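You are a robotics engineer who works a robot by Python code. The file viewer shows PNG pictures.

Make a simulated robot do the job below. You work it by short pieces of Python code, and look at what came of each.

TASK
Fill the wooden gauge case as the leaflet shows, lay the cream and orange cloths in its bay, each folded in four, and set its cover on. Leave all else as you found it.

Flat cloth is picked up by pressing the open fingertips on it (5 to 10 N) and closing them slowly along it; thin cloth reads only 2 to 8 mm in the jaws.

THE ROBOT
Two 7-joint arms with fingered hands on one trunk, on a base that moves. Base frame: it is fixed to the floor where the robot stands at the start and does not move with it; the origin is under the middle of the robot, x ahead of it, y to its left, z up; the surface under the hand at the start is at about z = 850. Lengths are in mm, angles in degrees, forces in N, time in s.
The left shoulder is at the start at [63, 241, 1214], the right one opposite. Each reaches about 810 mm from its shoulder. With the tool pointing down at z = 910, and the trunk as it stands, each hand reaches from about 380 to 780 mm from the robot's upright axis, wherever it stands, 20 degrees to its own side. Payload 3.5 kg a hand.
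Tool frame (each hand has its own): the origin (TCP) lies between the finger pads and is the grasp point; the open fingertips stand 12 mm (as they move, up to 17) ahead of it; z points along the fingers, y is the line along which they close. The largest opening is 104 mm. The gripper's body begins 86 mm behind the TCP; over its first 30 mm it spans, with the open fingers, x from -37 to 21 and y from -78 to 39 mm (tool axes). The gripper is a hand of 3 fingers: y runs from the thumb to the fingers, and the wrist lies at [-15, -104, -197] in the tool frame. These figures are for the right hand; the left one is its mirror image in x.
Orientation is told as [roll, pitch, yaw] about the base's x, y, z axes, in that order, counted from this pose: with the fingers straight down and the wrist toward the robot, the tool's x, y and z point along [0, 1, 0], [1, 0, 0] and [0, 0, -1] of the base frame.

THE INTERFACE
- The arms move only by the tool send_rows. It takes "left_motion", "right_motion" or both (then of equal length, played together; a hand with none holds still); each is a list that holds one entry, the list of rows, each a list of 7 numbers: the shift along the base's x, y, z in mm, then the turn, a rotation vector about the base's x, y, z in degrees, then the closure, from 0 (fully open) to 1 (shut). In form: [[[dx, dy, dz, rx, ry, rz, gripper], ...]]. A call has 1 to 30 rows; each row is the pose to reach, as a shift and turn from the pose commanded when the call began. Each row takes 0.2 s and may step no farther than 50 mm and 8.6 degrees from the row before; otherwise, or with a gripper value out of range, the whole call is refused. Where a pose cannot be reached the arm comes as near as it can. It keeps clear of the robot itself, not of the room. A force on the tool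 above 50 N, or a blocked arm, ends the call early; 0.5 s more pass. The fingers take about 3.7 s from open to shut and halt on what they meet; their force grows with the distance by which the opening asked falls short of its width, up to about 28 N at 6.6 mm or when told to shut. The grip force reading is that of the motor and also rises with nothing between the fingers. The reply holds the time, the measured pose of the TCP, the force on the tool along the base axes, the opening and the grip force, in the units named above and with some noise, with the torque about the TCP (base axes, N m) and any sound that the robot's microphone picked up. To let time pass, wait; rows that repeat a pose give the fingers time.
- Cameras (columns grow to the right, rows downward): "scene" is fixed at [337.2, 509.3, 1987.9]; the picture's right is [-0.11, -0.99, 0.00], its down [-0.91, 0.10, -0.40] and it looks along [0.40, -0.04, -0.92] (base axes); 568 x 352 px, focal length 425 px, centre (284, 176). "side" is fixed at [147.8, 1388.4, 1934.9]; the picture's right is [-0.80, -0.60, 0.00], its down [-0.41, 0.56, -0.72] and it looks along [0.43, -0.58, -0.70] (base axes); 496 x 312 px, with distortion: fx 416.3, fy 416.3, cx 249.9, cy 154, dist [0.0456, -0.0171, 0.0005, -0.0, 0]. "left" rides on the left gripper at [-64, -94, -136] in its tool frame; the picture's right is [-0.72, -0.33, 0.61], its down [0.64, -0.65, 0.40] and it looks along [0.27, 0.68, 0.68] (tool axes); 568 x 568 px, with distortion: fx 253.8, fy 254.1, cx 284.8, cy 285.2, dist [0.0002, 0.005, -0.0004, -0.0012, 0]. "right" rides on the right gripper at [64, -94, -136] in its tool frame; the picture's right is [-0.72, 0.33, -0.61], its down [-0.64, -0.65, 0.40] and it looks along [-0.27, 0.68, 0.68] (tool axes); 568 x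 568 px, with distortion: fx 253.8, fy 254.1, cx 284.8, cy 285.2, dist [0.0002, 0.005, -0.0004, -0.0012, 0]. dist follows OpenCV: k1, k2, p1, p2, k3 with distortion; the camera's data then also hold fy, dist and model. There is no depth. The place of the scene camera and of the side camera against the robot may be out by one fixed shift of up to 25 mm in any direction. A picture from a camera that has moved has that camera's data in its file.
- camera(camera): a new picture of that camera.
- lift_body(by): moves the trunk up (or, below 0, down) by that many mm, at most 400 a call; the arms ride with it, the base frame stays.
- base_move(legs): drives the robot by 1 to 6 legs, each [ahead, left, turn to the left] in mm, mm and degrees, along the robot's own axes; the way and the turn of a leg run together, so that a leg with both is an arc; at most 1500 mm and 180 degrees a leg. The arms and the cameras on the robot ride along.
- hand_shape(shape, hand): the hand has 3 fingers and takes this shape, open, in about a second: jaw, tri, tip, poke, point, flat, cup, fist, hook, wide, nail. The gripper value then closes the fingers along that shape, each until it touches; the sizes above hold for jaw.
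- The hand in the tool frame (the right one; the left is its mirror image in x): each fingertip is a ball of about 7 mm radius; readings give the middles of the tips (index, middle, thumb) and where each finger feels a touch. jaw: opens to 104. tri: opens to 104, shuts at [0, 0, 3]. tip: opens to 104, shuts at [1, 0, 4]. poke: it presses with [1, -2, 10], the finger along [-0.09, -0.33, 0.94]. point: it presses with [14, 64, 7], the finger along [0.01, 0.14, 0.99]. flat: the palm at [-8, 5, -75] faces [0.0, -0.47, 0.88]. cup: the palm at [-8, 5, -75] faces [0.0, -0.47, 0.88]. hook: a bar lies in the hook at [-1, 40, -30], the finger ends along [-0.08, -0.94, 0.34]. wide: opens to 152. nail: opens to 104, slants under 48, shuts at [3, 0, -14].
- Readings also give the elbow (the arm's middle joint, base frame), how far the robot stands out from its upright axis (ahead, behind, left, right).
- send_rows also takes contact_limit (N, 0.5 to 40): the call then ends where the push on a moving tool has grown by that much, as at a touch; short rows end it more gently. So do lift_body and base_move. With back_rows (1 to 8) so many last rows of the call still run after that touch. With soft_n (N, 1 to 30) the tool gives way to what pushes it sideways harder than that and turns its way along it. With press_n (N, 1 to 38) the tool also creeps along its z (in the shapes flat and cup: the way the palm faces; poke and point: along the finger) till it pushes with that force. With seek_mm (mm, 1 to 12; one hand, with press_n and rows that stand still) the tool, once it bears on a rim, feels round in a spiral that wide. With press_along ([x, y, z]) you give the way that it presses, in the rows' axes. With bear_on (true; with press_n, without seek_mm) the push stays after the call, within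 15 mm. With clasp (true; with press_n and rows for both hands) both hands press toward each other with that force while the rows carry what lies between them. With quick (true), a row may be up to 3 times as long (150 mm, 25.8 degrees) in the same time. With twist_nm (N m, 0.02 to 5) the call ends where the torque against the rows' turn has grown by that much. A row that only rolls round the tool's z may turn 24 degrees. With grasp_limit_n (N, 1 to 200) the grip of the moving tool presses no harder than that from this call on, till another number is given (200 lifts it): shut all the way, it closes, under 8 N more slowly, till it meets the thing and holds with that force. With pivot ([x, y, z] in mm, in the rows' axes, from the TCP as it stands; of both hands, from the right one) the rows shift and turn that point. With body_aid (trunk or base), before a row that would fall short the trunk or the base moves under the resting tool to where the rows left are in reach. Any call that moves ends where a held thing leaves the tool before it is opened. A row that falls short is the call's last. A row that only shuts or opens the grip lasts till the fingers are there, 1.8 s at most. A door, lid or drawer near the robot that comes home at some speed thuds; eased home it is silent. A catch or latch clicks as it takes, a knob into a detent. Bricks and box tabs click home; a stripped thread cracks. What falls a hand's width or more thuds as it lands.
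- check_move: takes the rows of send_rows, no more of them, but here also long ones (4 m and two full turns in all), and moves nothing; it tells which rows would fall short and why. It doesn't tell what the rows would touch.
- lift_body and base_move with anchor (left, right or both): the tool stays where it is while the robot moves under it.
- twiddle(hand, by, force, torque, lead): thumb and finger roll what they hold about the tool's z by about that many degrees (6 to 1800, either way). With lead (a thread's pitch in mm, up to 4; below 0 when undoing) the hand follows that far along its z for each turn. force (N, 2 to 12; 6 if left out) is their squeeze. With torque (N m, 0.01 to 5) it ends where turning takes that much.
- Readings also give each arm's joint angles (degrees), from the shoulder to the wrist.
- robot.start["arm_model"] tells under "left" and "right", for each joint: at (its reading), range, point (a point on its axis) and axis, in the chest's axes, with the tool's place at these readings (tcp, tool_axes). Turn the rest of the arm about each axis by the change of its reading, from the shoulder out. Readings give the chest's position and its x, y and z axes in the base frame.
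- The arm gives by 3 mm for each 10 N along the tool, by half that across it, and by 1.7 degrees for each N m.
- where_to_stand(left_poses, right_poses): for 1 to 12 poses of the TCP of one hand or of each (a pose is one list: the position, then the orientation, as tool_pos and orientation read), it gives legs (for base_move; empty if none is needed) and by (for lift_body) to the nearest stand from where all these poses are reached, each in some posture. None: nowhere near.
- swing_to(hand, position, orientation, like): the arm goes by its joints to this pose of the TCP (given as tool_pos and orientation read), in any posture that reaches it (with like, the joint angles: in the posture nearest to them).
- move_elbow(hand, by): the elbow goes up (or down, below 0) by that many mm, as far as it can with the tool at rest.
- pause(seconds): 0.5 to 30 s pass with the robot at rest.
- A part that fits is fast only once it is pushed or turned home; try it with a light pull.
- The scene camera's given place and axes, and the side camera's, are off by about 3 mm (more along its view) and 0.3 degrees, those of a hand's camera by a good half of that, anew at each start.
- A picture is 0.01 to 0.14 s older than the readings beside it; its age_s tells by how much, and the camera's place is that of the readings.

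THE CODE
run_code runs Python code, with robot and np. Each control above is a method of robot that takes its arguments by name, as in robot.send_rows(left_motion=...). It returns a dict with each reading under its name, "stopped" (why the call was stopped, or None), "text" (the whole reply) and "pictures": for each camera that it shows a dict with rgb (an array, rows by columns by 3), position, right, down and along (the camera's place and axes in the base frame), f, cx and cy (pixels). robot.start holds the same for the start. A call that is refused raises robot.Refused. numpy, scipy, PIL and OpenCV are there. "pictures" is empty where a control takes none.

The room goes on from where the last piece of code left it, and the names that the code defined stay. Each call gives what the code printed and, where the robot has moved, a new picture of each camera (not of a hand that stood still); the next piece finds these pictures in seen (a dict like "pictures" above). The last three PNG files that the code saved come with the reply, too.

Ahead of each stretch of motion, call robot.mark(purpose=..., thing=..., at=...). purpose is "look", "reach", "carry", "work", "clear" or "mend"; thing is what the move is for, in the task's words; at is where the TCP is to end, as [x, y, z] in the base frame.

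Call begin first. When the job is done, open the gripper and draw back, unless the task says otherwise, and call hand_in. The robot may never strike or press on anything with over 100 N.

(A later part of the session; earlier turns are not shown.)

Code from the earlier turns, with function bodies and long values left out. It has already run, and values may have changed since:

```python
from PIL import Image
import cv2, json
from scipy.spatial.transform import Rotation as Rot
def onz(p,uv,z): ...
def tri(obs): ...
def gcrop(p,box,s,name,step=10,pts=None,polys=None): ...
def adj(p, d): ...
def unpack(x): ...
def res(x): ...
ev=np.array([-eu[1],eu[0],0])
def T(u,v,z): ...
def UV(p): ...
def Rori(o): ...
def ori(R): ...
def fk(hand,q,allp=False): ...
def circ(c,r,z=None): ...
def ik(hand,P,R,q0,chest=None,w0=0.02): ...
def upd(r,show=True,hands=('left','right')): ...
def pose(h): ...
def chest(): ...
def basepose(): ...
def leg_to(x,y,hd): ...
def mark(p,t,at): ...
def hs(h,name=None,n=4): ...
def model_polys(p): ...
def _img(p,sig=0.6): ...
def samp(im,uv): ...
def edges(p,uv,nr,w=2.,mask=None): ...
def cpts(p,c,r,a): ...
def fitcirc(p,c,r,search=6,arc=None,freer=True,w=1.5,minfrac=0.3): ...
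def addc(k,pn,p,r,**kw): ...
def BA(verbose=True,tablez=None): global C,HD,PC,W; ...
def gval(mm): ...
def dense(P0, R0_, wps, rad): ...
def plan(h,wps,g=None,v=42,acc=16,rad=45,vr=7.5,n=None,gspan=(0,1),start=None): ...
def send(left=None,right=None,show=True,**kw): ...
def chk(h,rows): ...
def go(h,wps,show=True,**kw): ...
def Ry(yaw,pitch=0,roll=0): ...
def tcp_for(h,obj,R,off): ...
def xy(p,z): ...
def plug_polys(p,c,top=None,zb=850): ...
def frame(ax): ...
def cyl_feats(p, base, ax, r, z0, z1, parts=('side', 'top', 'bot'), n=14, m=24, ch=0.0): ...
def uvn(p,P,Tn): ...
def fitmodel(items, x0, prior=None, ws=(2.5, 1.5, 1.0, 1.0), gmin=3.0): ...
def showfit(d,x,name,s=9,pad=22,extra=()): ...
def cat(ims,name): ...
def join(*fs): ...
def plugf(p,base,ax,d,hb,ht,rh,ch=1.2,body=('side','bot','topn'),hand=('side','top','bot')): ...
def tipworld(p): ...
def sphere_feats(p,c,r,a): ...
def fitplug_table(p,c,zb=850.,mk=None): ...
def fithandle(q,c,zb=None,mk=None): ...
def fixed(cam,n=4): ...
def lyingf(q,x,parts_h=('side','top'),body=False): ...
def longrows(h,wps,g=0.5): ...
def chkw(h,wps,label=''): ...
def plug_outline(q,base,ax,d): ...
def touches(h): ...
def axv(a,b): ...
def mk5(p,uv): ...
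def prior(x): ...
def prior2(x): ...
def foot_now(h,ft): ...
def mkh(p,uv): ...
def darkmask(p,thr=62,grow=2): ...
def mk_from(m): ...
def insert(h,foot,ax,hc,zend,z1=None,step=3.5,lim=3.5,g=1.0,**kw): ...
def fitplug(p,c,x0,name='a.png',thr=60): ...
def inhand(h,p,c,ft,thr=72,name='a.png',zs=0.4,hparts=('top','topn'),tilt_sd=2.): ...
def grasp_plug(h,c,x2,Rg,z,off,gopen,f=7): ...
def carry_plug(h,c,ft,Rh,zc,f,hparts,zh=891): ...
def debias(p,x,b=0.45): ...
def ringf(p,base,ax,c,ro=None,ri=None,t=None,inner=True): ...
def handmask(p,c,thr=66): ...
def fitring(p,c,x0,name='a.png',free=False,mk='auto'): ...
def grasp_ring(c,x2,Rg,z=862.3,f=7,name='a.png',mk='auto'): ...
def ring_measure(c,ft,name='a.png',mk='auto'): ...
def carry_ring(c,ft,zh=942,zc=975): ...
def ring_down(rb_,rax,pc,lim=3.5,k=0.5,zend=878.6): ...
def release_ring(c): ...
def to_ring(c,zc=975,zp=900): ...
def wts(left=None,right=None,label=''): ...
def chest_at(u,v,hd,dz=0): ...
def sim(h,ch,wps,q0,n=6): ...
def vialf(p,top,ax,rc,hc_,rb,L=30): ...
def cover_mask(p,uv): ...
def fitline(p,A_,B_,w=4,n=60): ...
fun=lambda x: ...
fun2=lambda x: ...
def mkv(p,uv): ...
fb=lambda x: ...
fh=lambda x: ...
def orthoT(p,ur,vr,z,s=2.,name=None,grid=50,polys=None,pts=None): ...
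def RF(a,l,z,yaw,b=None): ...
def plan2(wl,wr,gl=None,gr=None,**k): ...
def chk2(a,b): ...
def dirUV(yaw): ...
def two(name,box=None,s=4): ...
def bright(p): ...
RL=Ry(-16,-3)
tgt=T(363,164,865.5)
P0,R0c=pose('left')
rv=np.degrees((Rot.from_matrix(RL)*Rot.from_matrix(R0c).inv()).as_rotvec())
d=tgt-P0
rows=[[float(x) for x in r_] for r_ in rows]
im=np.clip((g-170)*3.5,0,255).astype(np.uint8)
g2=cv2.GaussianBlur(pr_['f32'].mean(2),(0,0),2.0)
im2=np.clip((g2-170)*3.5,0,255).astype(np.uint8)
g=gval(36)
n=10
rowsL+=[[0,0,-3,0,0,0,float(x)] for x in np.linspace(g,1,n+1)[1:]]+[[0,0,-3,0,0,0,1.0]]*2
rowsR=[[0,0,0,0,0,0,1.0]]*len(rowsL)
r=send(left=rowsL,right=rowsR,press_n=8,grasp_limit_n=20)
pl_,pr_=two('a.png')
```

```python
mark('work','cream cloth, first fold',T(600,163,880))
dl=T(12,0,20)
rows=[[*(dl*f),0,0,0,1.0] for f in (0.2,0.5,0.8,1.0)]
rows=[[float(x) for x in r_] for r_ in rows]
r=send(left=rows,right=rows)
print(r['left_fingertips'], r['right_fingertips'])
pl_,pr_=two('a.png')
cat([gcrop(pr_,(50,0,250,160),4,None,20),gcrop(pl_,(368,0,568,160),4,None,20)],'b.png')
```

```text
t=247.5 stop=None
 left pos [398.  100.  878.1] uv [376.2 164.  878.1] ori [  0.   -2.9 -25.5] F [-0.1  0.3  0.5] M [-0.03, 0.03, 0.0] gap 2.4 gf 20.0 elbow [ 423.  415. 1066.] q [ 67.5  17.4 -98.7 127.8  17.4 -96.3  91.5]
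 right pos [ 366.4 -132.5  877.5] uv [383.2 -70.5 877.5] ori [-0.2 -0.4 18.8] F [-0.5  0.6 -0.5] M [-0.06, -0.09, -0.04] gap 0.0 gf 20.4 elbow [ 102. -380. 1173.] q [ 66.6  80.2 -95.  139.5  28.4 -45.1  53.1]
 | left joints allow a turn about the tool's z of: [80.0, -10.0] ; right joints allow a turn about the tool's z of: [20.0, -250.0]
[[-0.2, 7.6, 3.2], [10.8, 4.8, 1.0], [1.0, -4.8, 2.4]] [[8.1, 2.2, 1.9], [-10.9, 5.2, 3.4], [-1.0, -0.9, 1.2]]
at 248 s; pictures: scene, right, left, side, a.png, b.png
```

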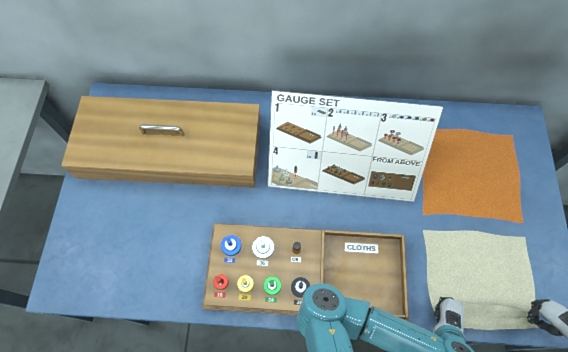

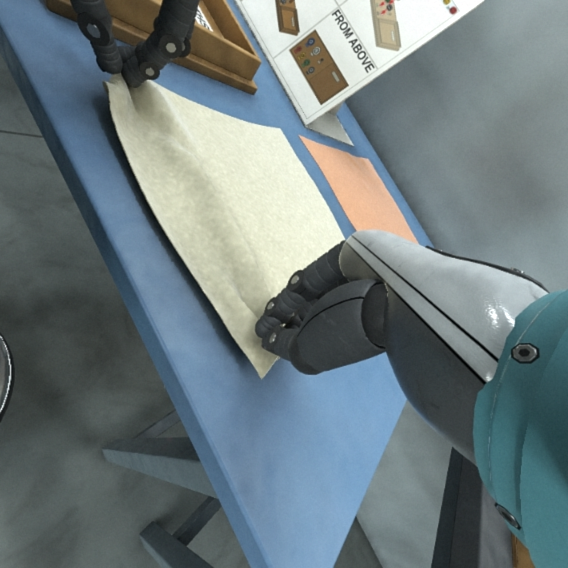

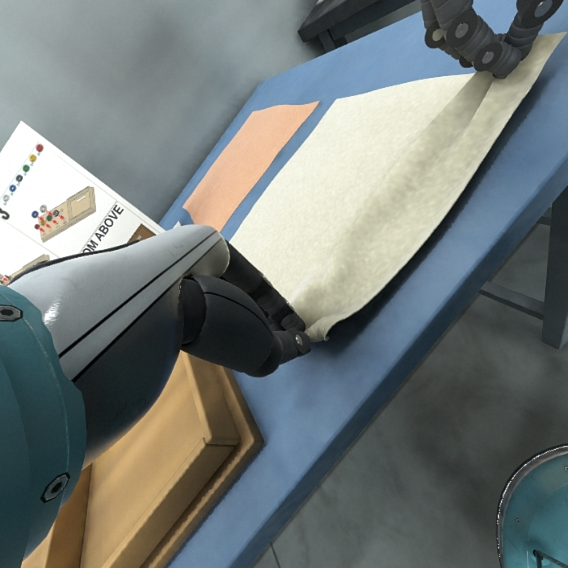

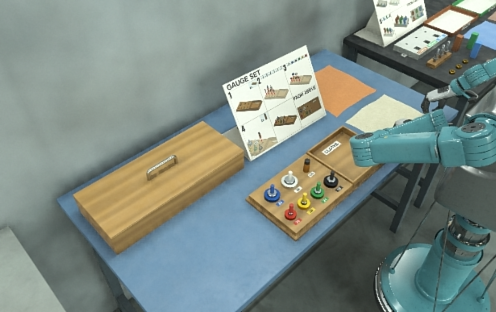

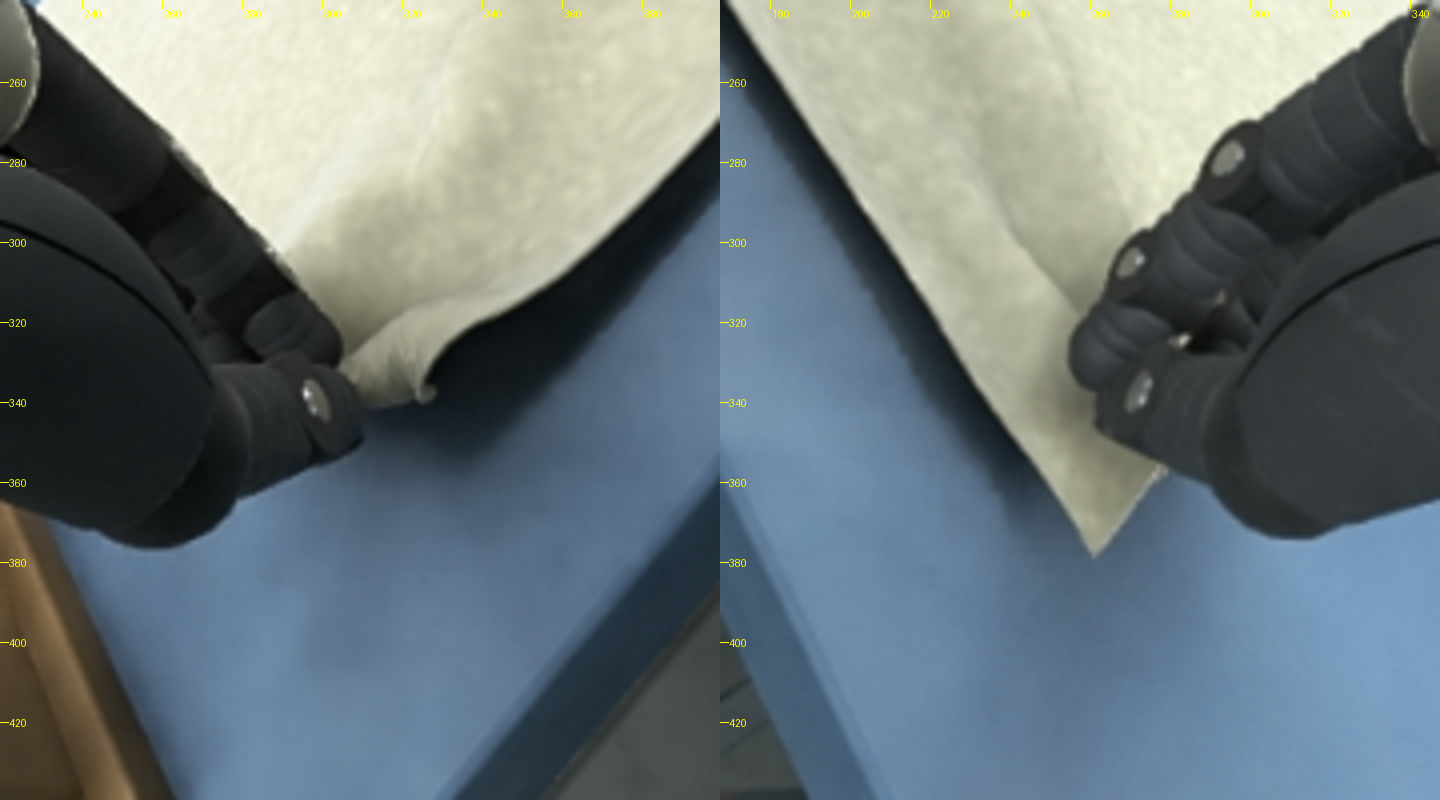

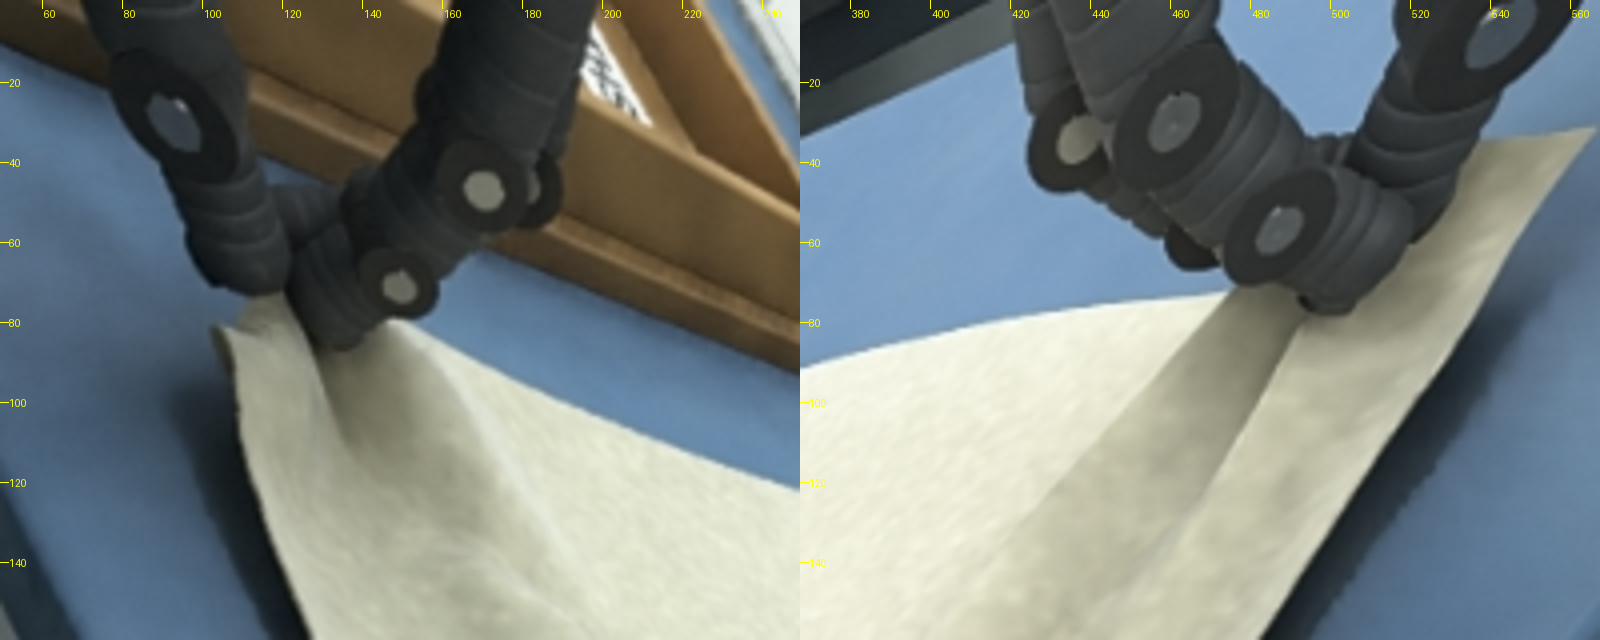

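```python
sc=fixed('scene'); orthoT(sc,(300,700),(-200,300),851,2,'c.png')
RLf=Ry(-16,-3); RRf=Ry(28)
wl=[(T(420,164,922),None),(T(490,165,938),None)]
wr=[(T(425,-71,920),None),(T(490,-72,936),None)]
a,b=plan2(wl,wr,gl=1,gr=1,v=22,acc=10,rad=30)
chk2(a,b)
r=send(left=a,right=b)
pl_=hs('left'); pr_=hs('right')
cat([gcrop(pr_,(30,0,330,420),2.2,None,20),gcrop(pl_,(238,0,538+30,420),2.2,None,20)],'b.png')
sc=fixed('scene'); orthoT(sc,(300,700),(-200,300),851,2,'a.png')
```

```text
check 8 every row is in reach | []
t=249.8 stop=None
 left pos [510.5  82.3 938.2] uv [490.1 165.  938.2] ori [  0.   -2.9 -25.5] F [-0.5  0.4  1. ] M [-0.02, -0.01, 0.02] gap 2.0 gf 19.4 elbow [ 446.  423. 1120.] q [ 77.7  19.8 -87.1 113.8  33.2 -84.5  77.3]
 right pos [ 471.5 -151.5  936.3] uv [490.  -72.  936.3] ori [-0.2 -0.4 18.8] F [-0.9 -0.1 -0.1] M [0.02, -0.13, -0.02] gap 0.0 gf 19.9 elbow [ 160. -371. 1178.] q [ 79.1  70.3 -86.8 123.2  57.2 -49.3  34.3]
 | left joints allow a turn about the tool's z of: [220.0, -110.0] ; right joints allow a turn about the tool's z of: [130.0, -200.0]
at 250 s; pictures: scene, right, left, side, c.png, b.png, a.png
```

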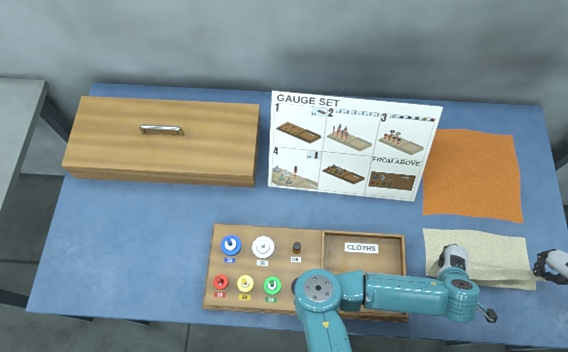

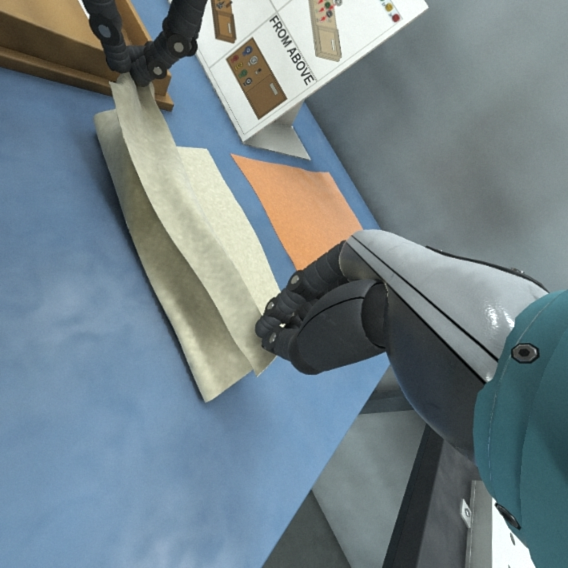

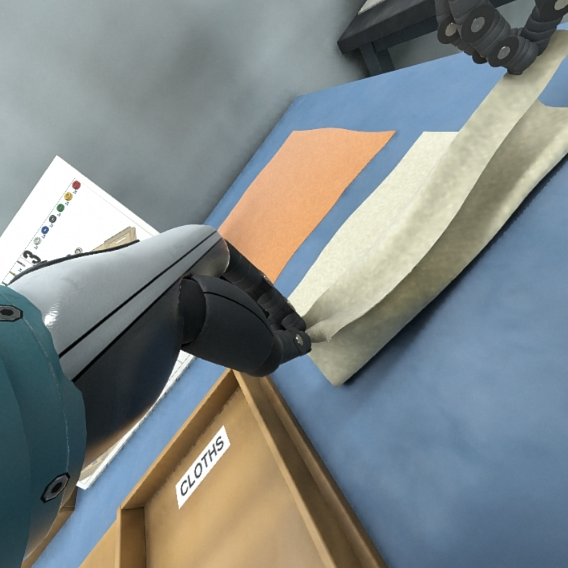

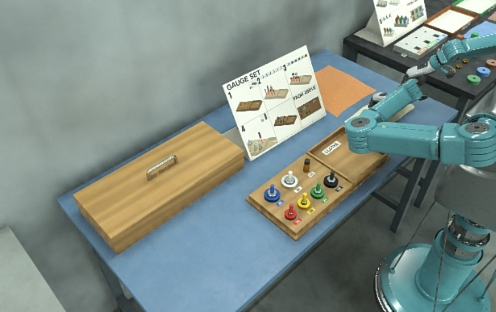

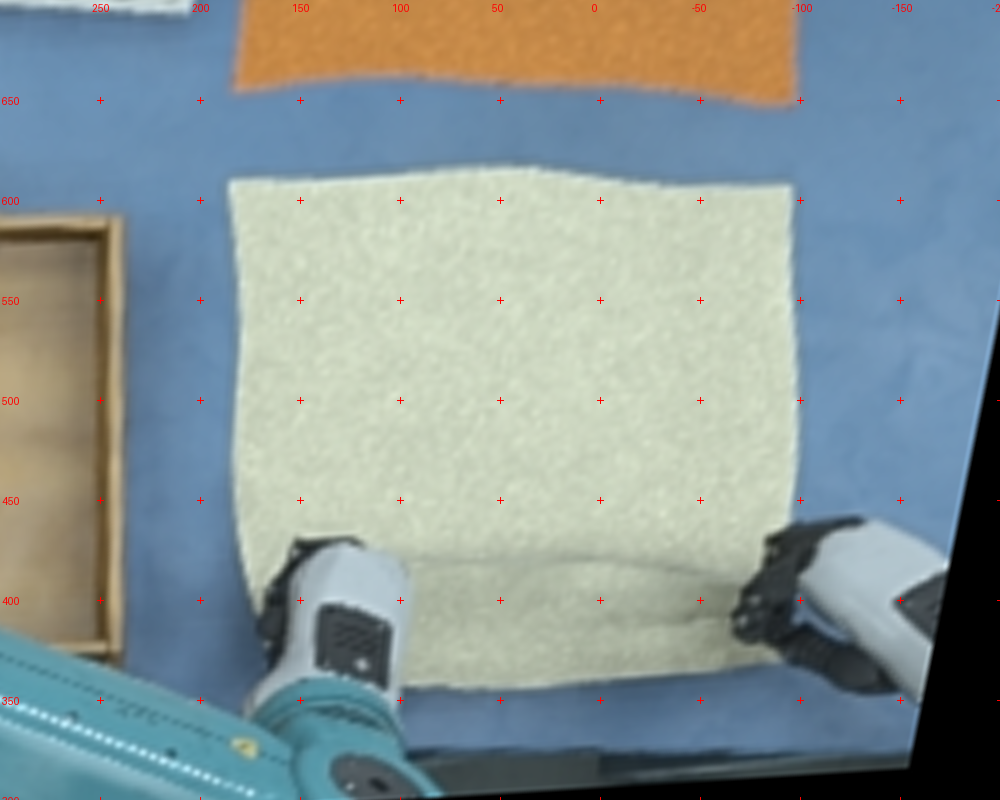

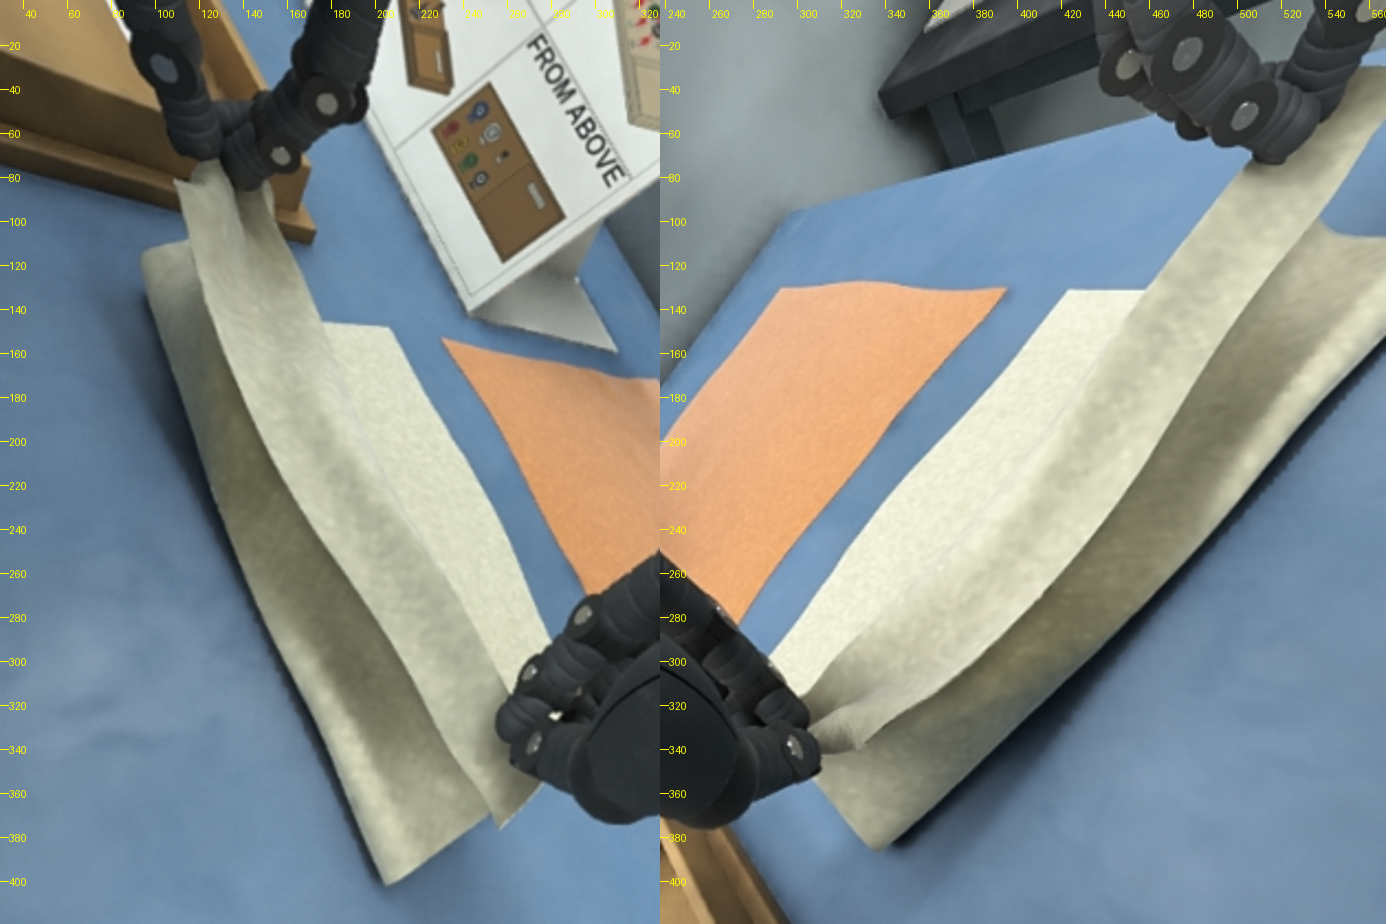

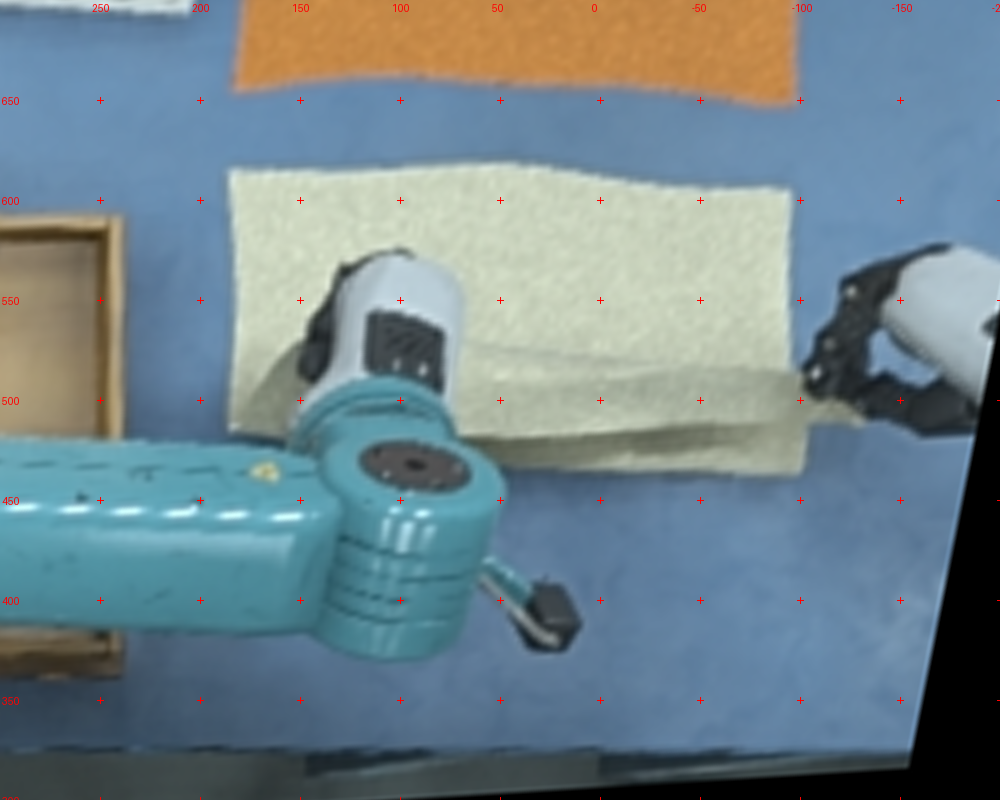

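```python
def t2(pa,a,pb,b):
    o=tri([(pa,a),(pb,b)]); return o
for a_,b_ in [((338,385),(97,125)),((338,385),(96,116)),((423,131),None),(None,(206,148)),(None,(205,401))]:
    if a_ and b_:
        o=t2(pl_,a_,pr_,b_); print(a_,b_,o if not isinstance(o,np.ndarray) else UV(o))
    elif a_: print('L',a_,UV(onz(pl_,a_,851)))
    else: print('R',b_,UV(onz(pr_,b_,851)))
print('L crease',[UV(onz(pl_,(338,385),z)) for z in (851,860,870)])
print('R crease',[UV(onz(pr_,(205,401),z)) for z in (851,860,870)])
for pit in (0,15,25,35,45):
    def RP(yaw,p): return Rot.from_rotvec(np.radians(p)*ev).as_matrix()@Ry(yaw)
    wl=[(T(575,166,885),RP(-16,pit))]; wr=[(T(568,-73,885),RP(28,pit))]
    a,b=plan2(wl,wr,gl=1,gr=1,v=22,acc=10,rad=30); print(pit,end=' '); chk2(a,b)
```

```text
(338, 385) (97, 125) (array([509.6, 103.6, 857.7]), [array([-0.2, -0.1]), array([-0.2,  0. ])])
(338, 385) (96, 116) (array([504.9, 101.6, 869. ]), [array([-1.5, -1.4]), array([-1.9,  0.3])])
L (423, 131) [605.5 -94.4 851. ]
R (206, 148) [613.5 185.9 851. ]
R (205, 401) [463.  -92.8 851. ]
L crease [array([489. , 187.5, 851. ]), array([484.3, 185.2, 860. ]), array([479.1, 182.7, 870. ])]
R crease [array([463. , -92.8, 851. ]), array([459.4, -91.4, 860. ]), array([455.4, -89.9, 870. ])]
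0 check 7 every row is in reach | []
15 check 7 every row is in reach | []
25 check 7 every row is in reach | []
35 check 7 every row is in reach | []
45 check 9 left hand would fall short: row 8, 9 (row 8: the arm is stretched; short by 5.0 mm and 2.0 degrees; the last pose is in reach with the trunk moved by -50.0 mm; with body_aid the robot looks for a place from which the rows are in reach) | []
at 250 s; pictures: scene, side
```

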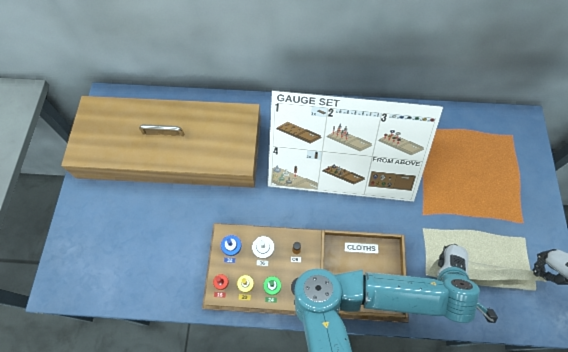

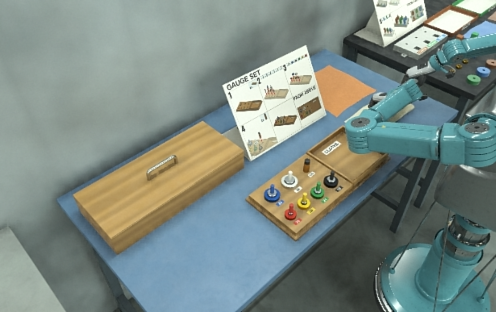

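```python
RLp=RP(-16,30); RRp=RP(28,30)
wl=[(T(572,167,882),RLp)]; wr=[(T(567,-73,882),RRp)]
a,b=plan2(wl,wr,gl=1,gr=1,v=20,acc=8,rad=30); chk2(a,b)
r=send(left=a,right=b)
pl_=hs('left'); pr_=hs('right')
cat([gcrop(pr_,(30,0,330,440),2.2,None,20),gcrop(pl_,(238,0,538+30,440),2.2,None,20)],'b.png')
sc=fixed('scene'); orthoT(sc,(400,700),(-200,300),851,2,'a.png')
```

```text
check 8 every row is in reach | []
t=252.0 stop=None
 left pos [590.8  70.4 881.5] uv [571.2 166.4 881.5] ori [ -9.   28.9 -27.7] F [-1.6 -0.2 -1.4] M [-0.01, -0.19, 0.04] gap 0.7 gf 20.0 elbow [ 442.  330. 1124.] q [ 78.2   2.  -77.8  51.7  70.5 -76.4  34.4]
 right pos [ 546.3 -164.5  881.9] uv [565.9 -72.6 881.9] ori [15.3 26.3 22.2] F [-1.4 -0.4  0.2] M [0.11, -0.23, -0.02] gap 0.0 gf 19.8 elbow [ 294. -289. 1153.] q [ 82.1  39.9 -87.9  66.9  96.4 -68.5   0.2]
 | left joints allow a turn about the tool's z of: [40.0, -40.0] ; right joints allow a turn about the tool's z of: [110.0, -40.0]
at 252 s; pictures: scene, right, left, side, b.png, a.png
```

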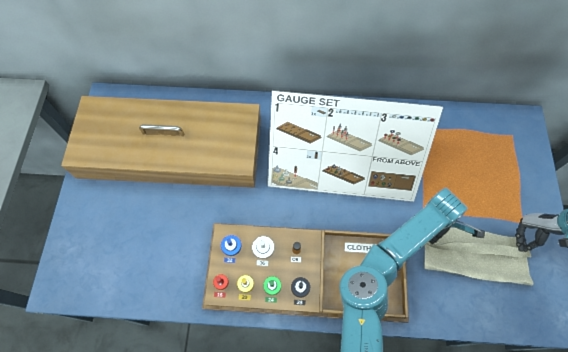

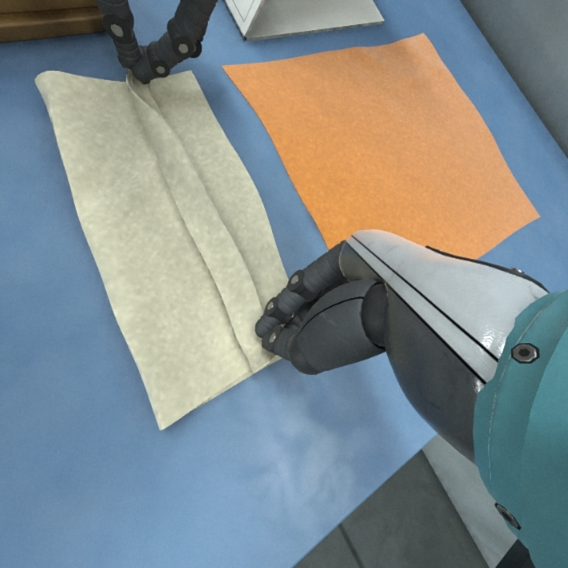

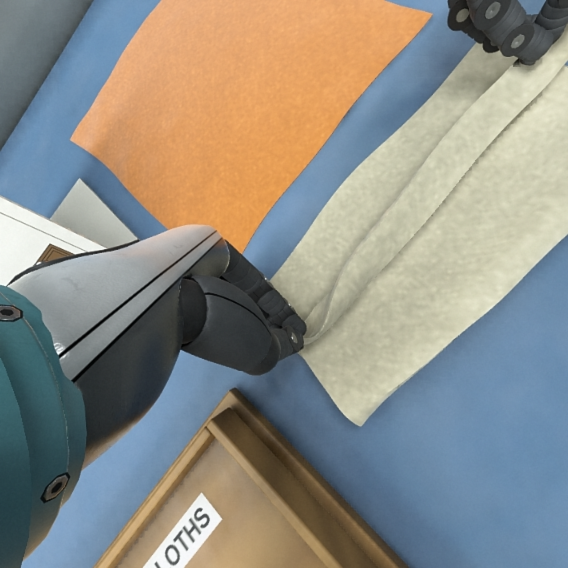

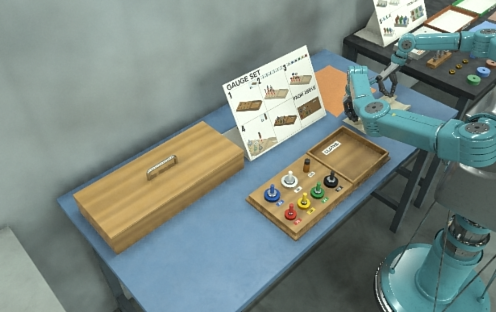

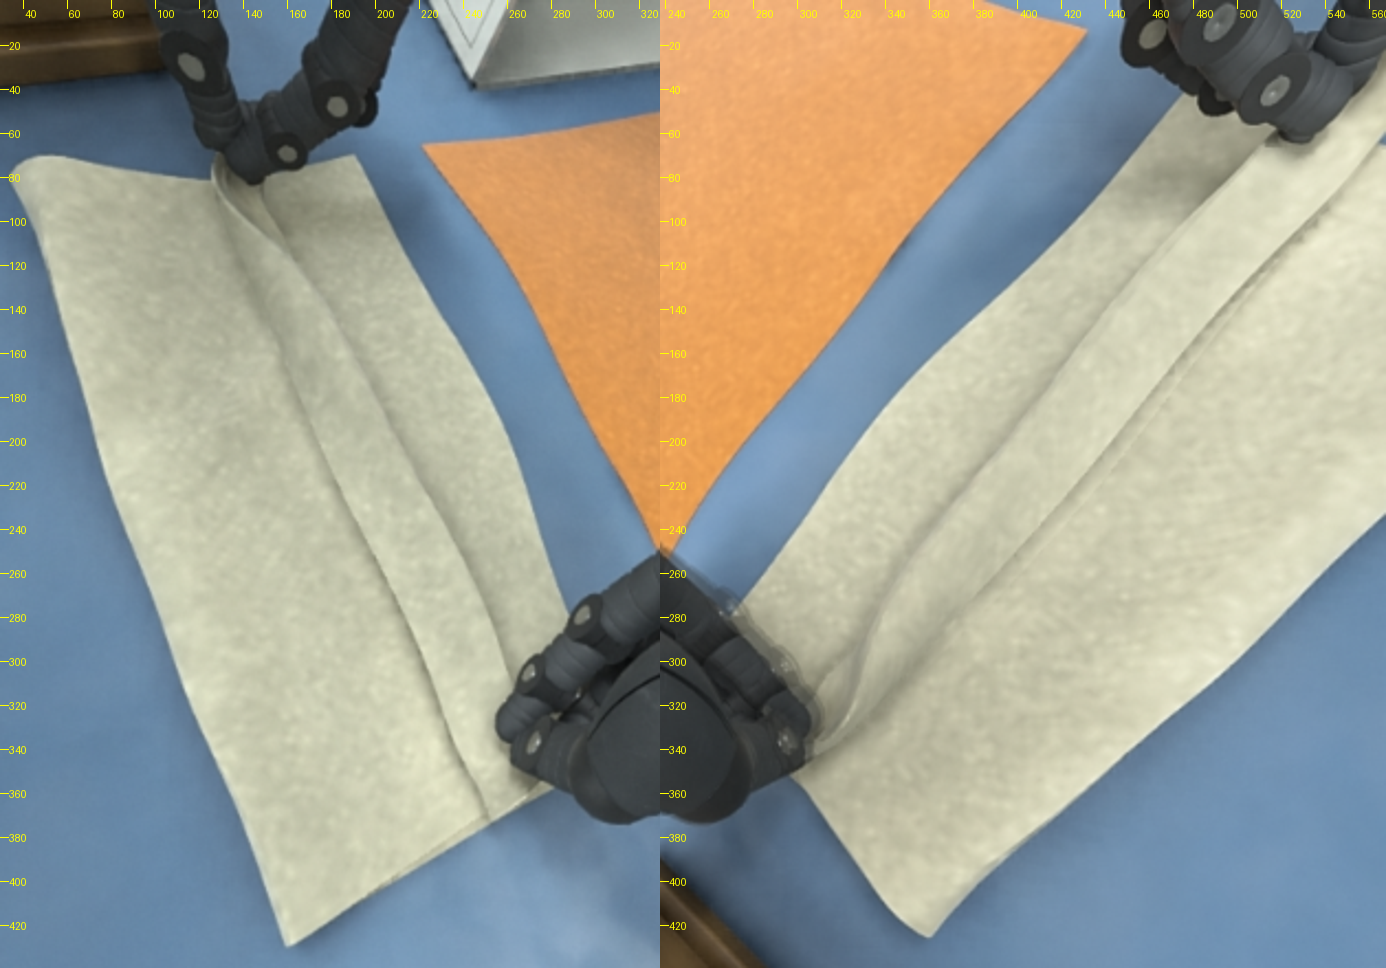

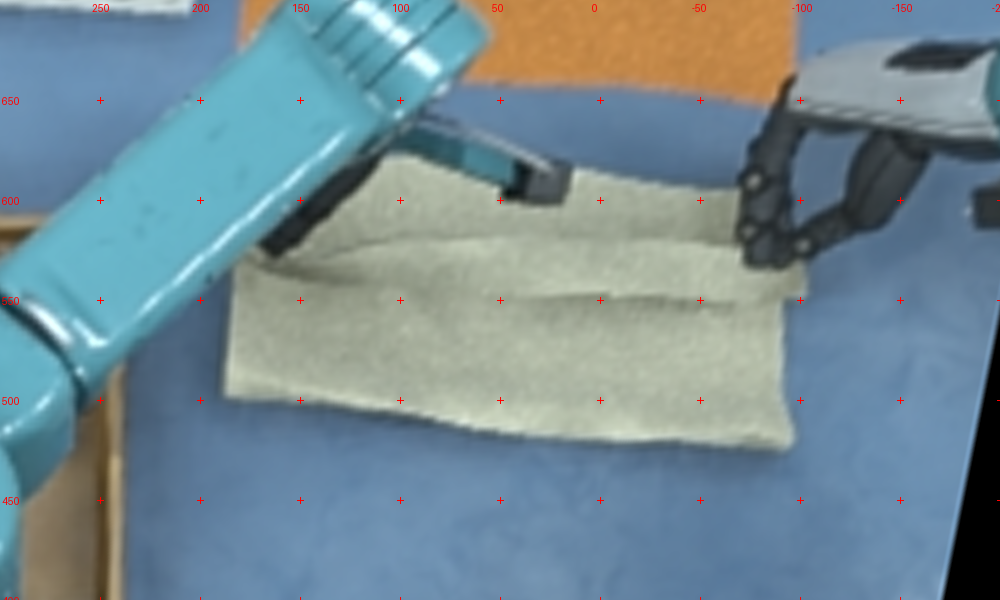

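```python
g=gval(24)
dL=T(-4,0,0); dR=T(-1,0,0)
a=[[*map(float,dL*f),0,0,0,g] for f in (0.5,1,1,1,1)]
b=[[*map(float,dR*f),0,0,0,g] for f in (0.5,1,1,1,1)]
r=send(left=a,right=b)
def view(nm='b.png'):
    global pl_,pr_,sc
    pl_=hs('left'); pr_=hs('right')
    cat([gcrop(pr_,(10,0,330,440),2.2,None,20),gcrop(pl_,(238,0,538+30,440),2.2,None,20)],nm)
    sc=fixed('scene'); orthoT(sc,(400,700),(-200,300),851,2,'a.png')
view()
```

```text
t=253.4 stop=None
 left pos [587.6  71.6 882.1] uv [567.9 167.1 882.1] ori [ -8.9  28.8 -27.6] F [-0.8 -0.5 -1.4] M [0.05, -0.09, 0.0] gap 23.5 gf 0.1 elbow [ 443.  334. 1123.] q [ 78.    2.8 -77.9  53.8  70.2 -76.7  35.6]
 right pos [ 546.4 -164.7  882.1] uv [566.  -72.8 882.1] ori [15.2 26.2 22.2] F [-1.5 -0.4  0.1] M [0.12, -0.24, -0.03] gap 23.5 gf 0.1 elbow [ 293. -289. 1153.] q [ 82.1  40.  -88.   67.1  96.3 -68.4   0.4]
 | left_mean force: [-0.7, -0.58, -1.13] ; right_mean force: [-1.48, -0.45, -0.01] ; left joints allow a turn about the tool's z of: [40.0, -50.0] ; right joints allow a turn about the tool's z of: [110.0, -40.0]
at 253 s; pictures: scene, right, left, side, b.png, a.png
```

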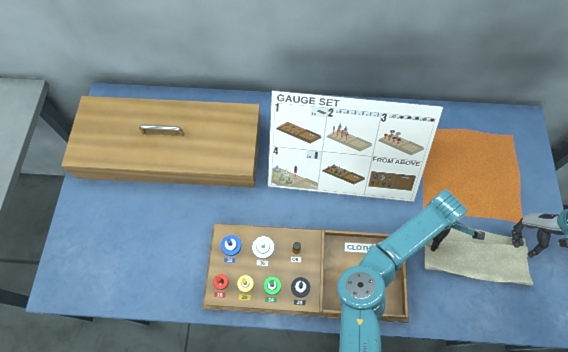

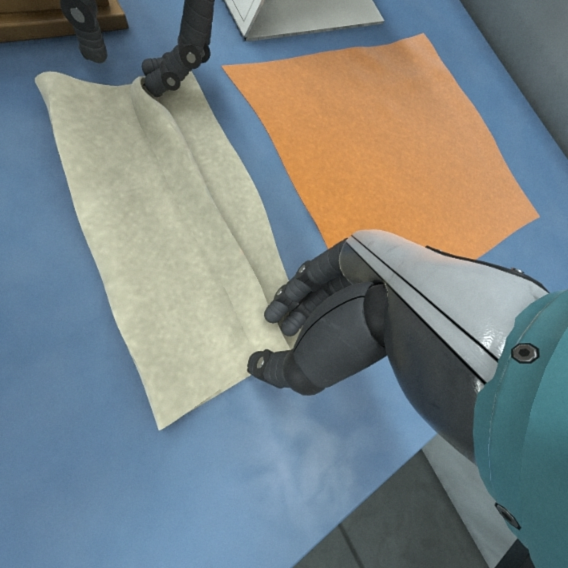

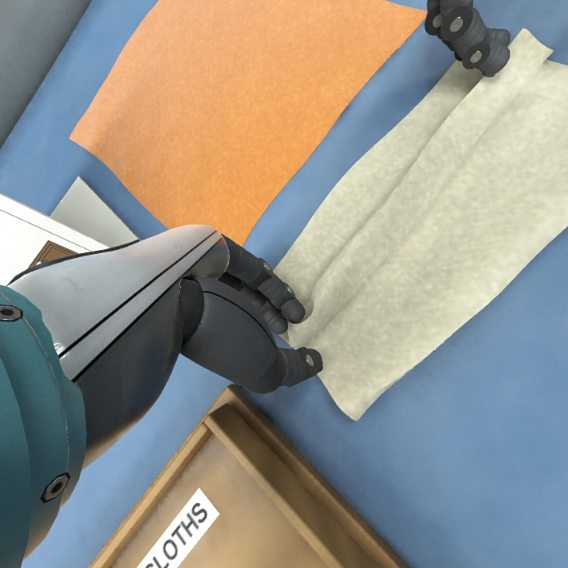

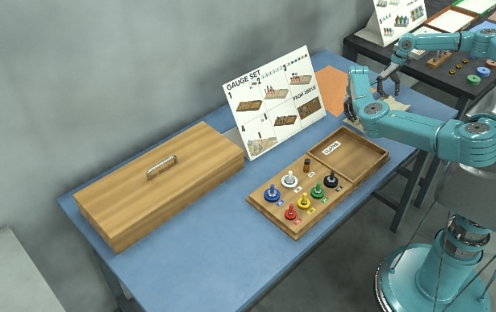

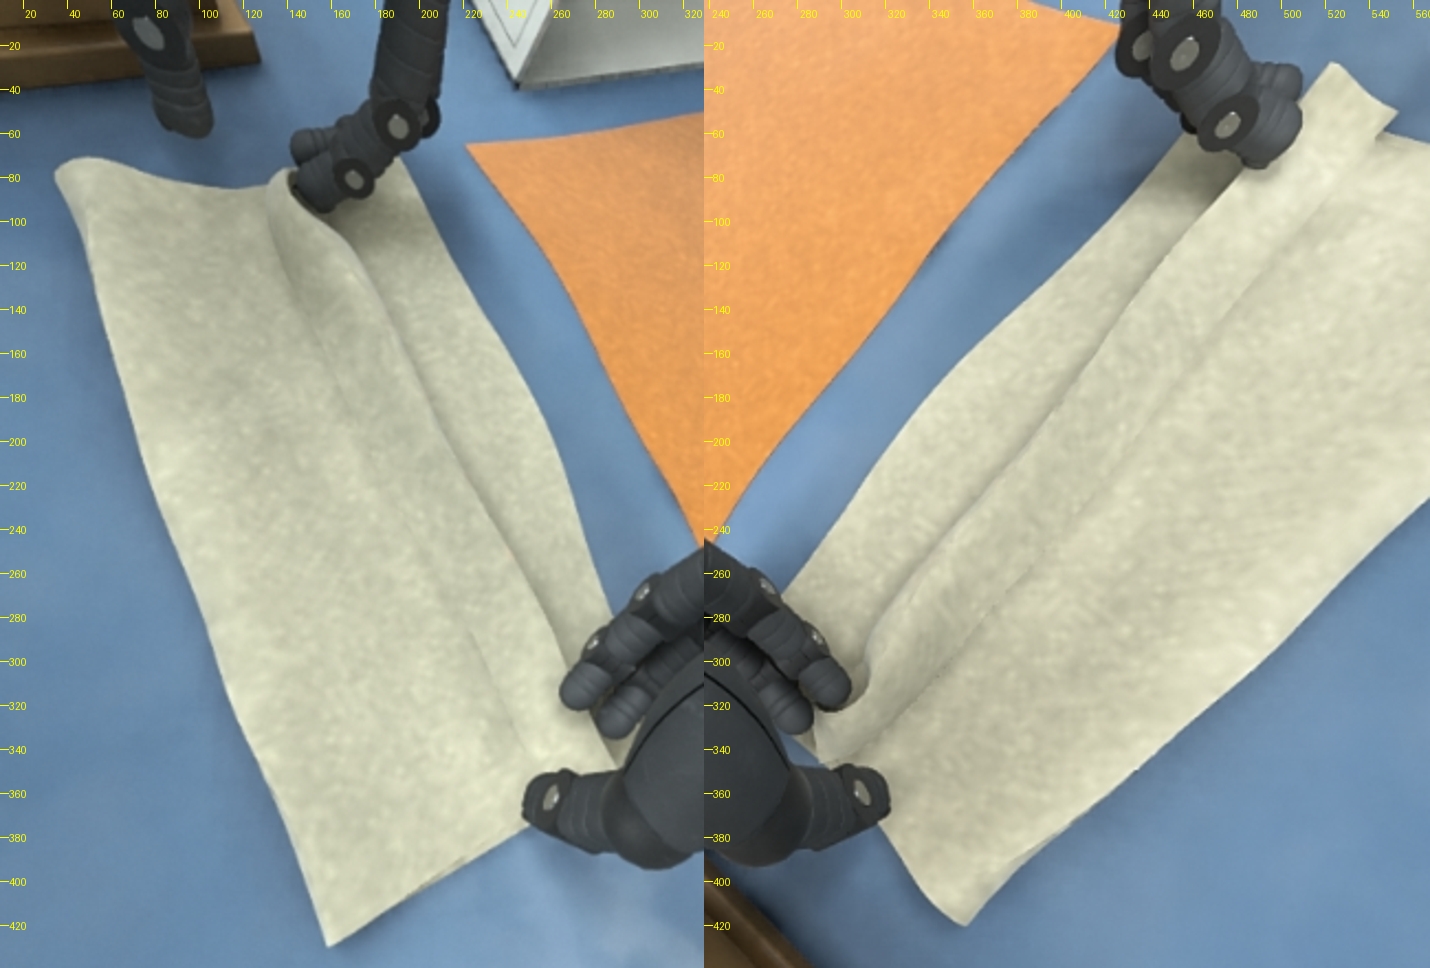

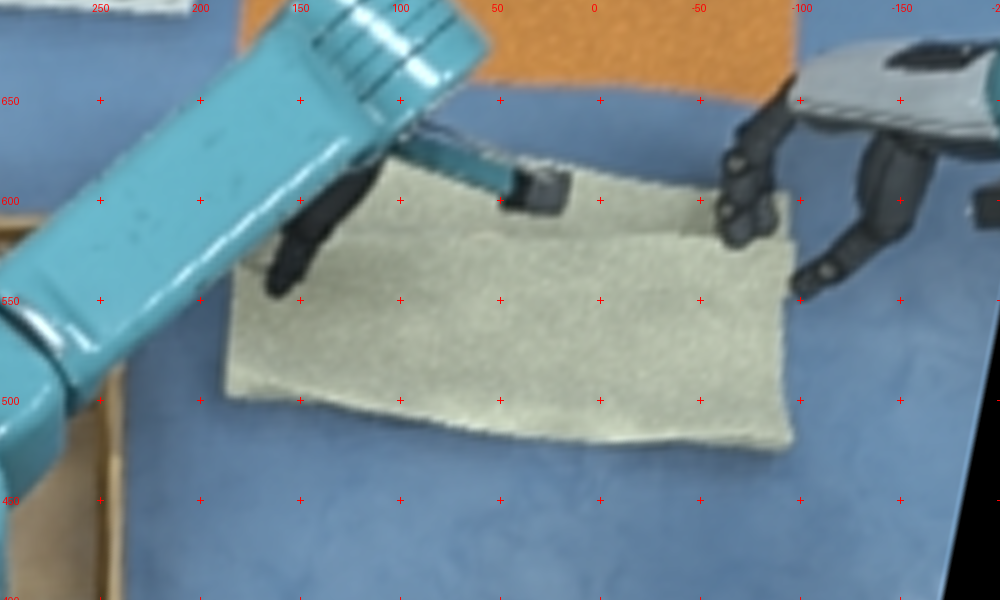

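```python
pl_=hs('left','f1l',8); pr_=hs('right','f1r',8)
def enh(p,lo=110,hi=240):
    q=dict(p); q['rgb']=np.clip((p['f32']-lo)*255/(hi-lo),0,255).astype(np.uint8); return q
cat([gcrop(enh(pr_,70,220),(25,40,215,160),6,None,10)],'a.png')
cat([gcrop(enh(pl_,90,235),(260,260,380,430),6,None,10),gcrop(enh(pl_,120,245),(450,10,568,180),6,None,10)],'b.png')
cat([orthoT(enh(pl_,90,245),(450,650),(-120,210),862,3.5,None,grid=25),orthoT(enh(pr_,90,245),(450,650),(-120,210),862,3.5,None,grid=25)],'c.png')
im=Image.open('c.png'); w,h=im.size; o=Image.new('RGB',(w//2,h*2)); o.paste(im.crop((0,0,w//2,h)),(0,0)); o.paste(im.crop((w//2,0,w,h)),(0,h)); o.save('c.png')
```

```text
at 253 s; pictures: a.png, b.png, c.png
```

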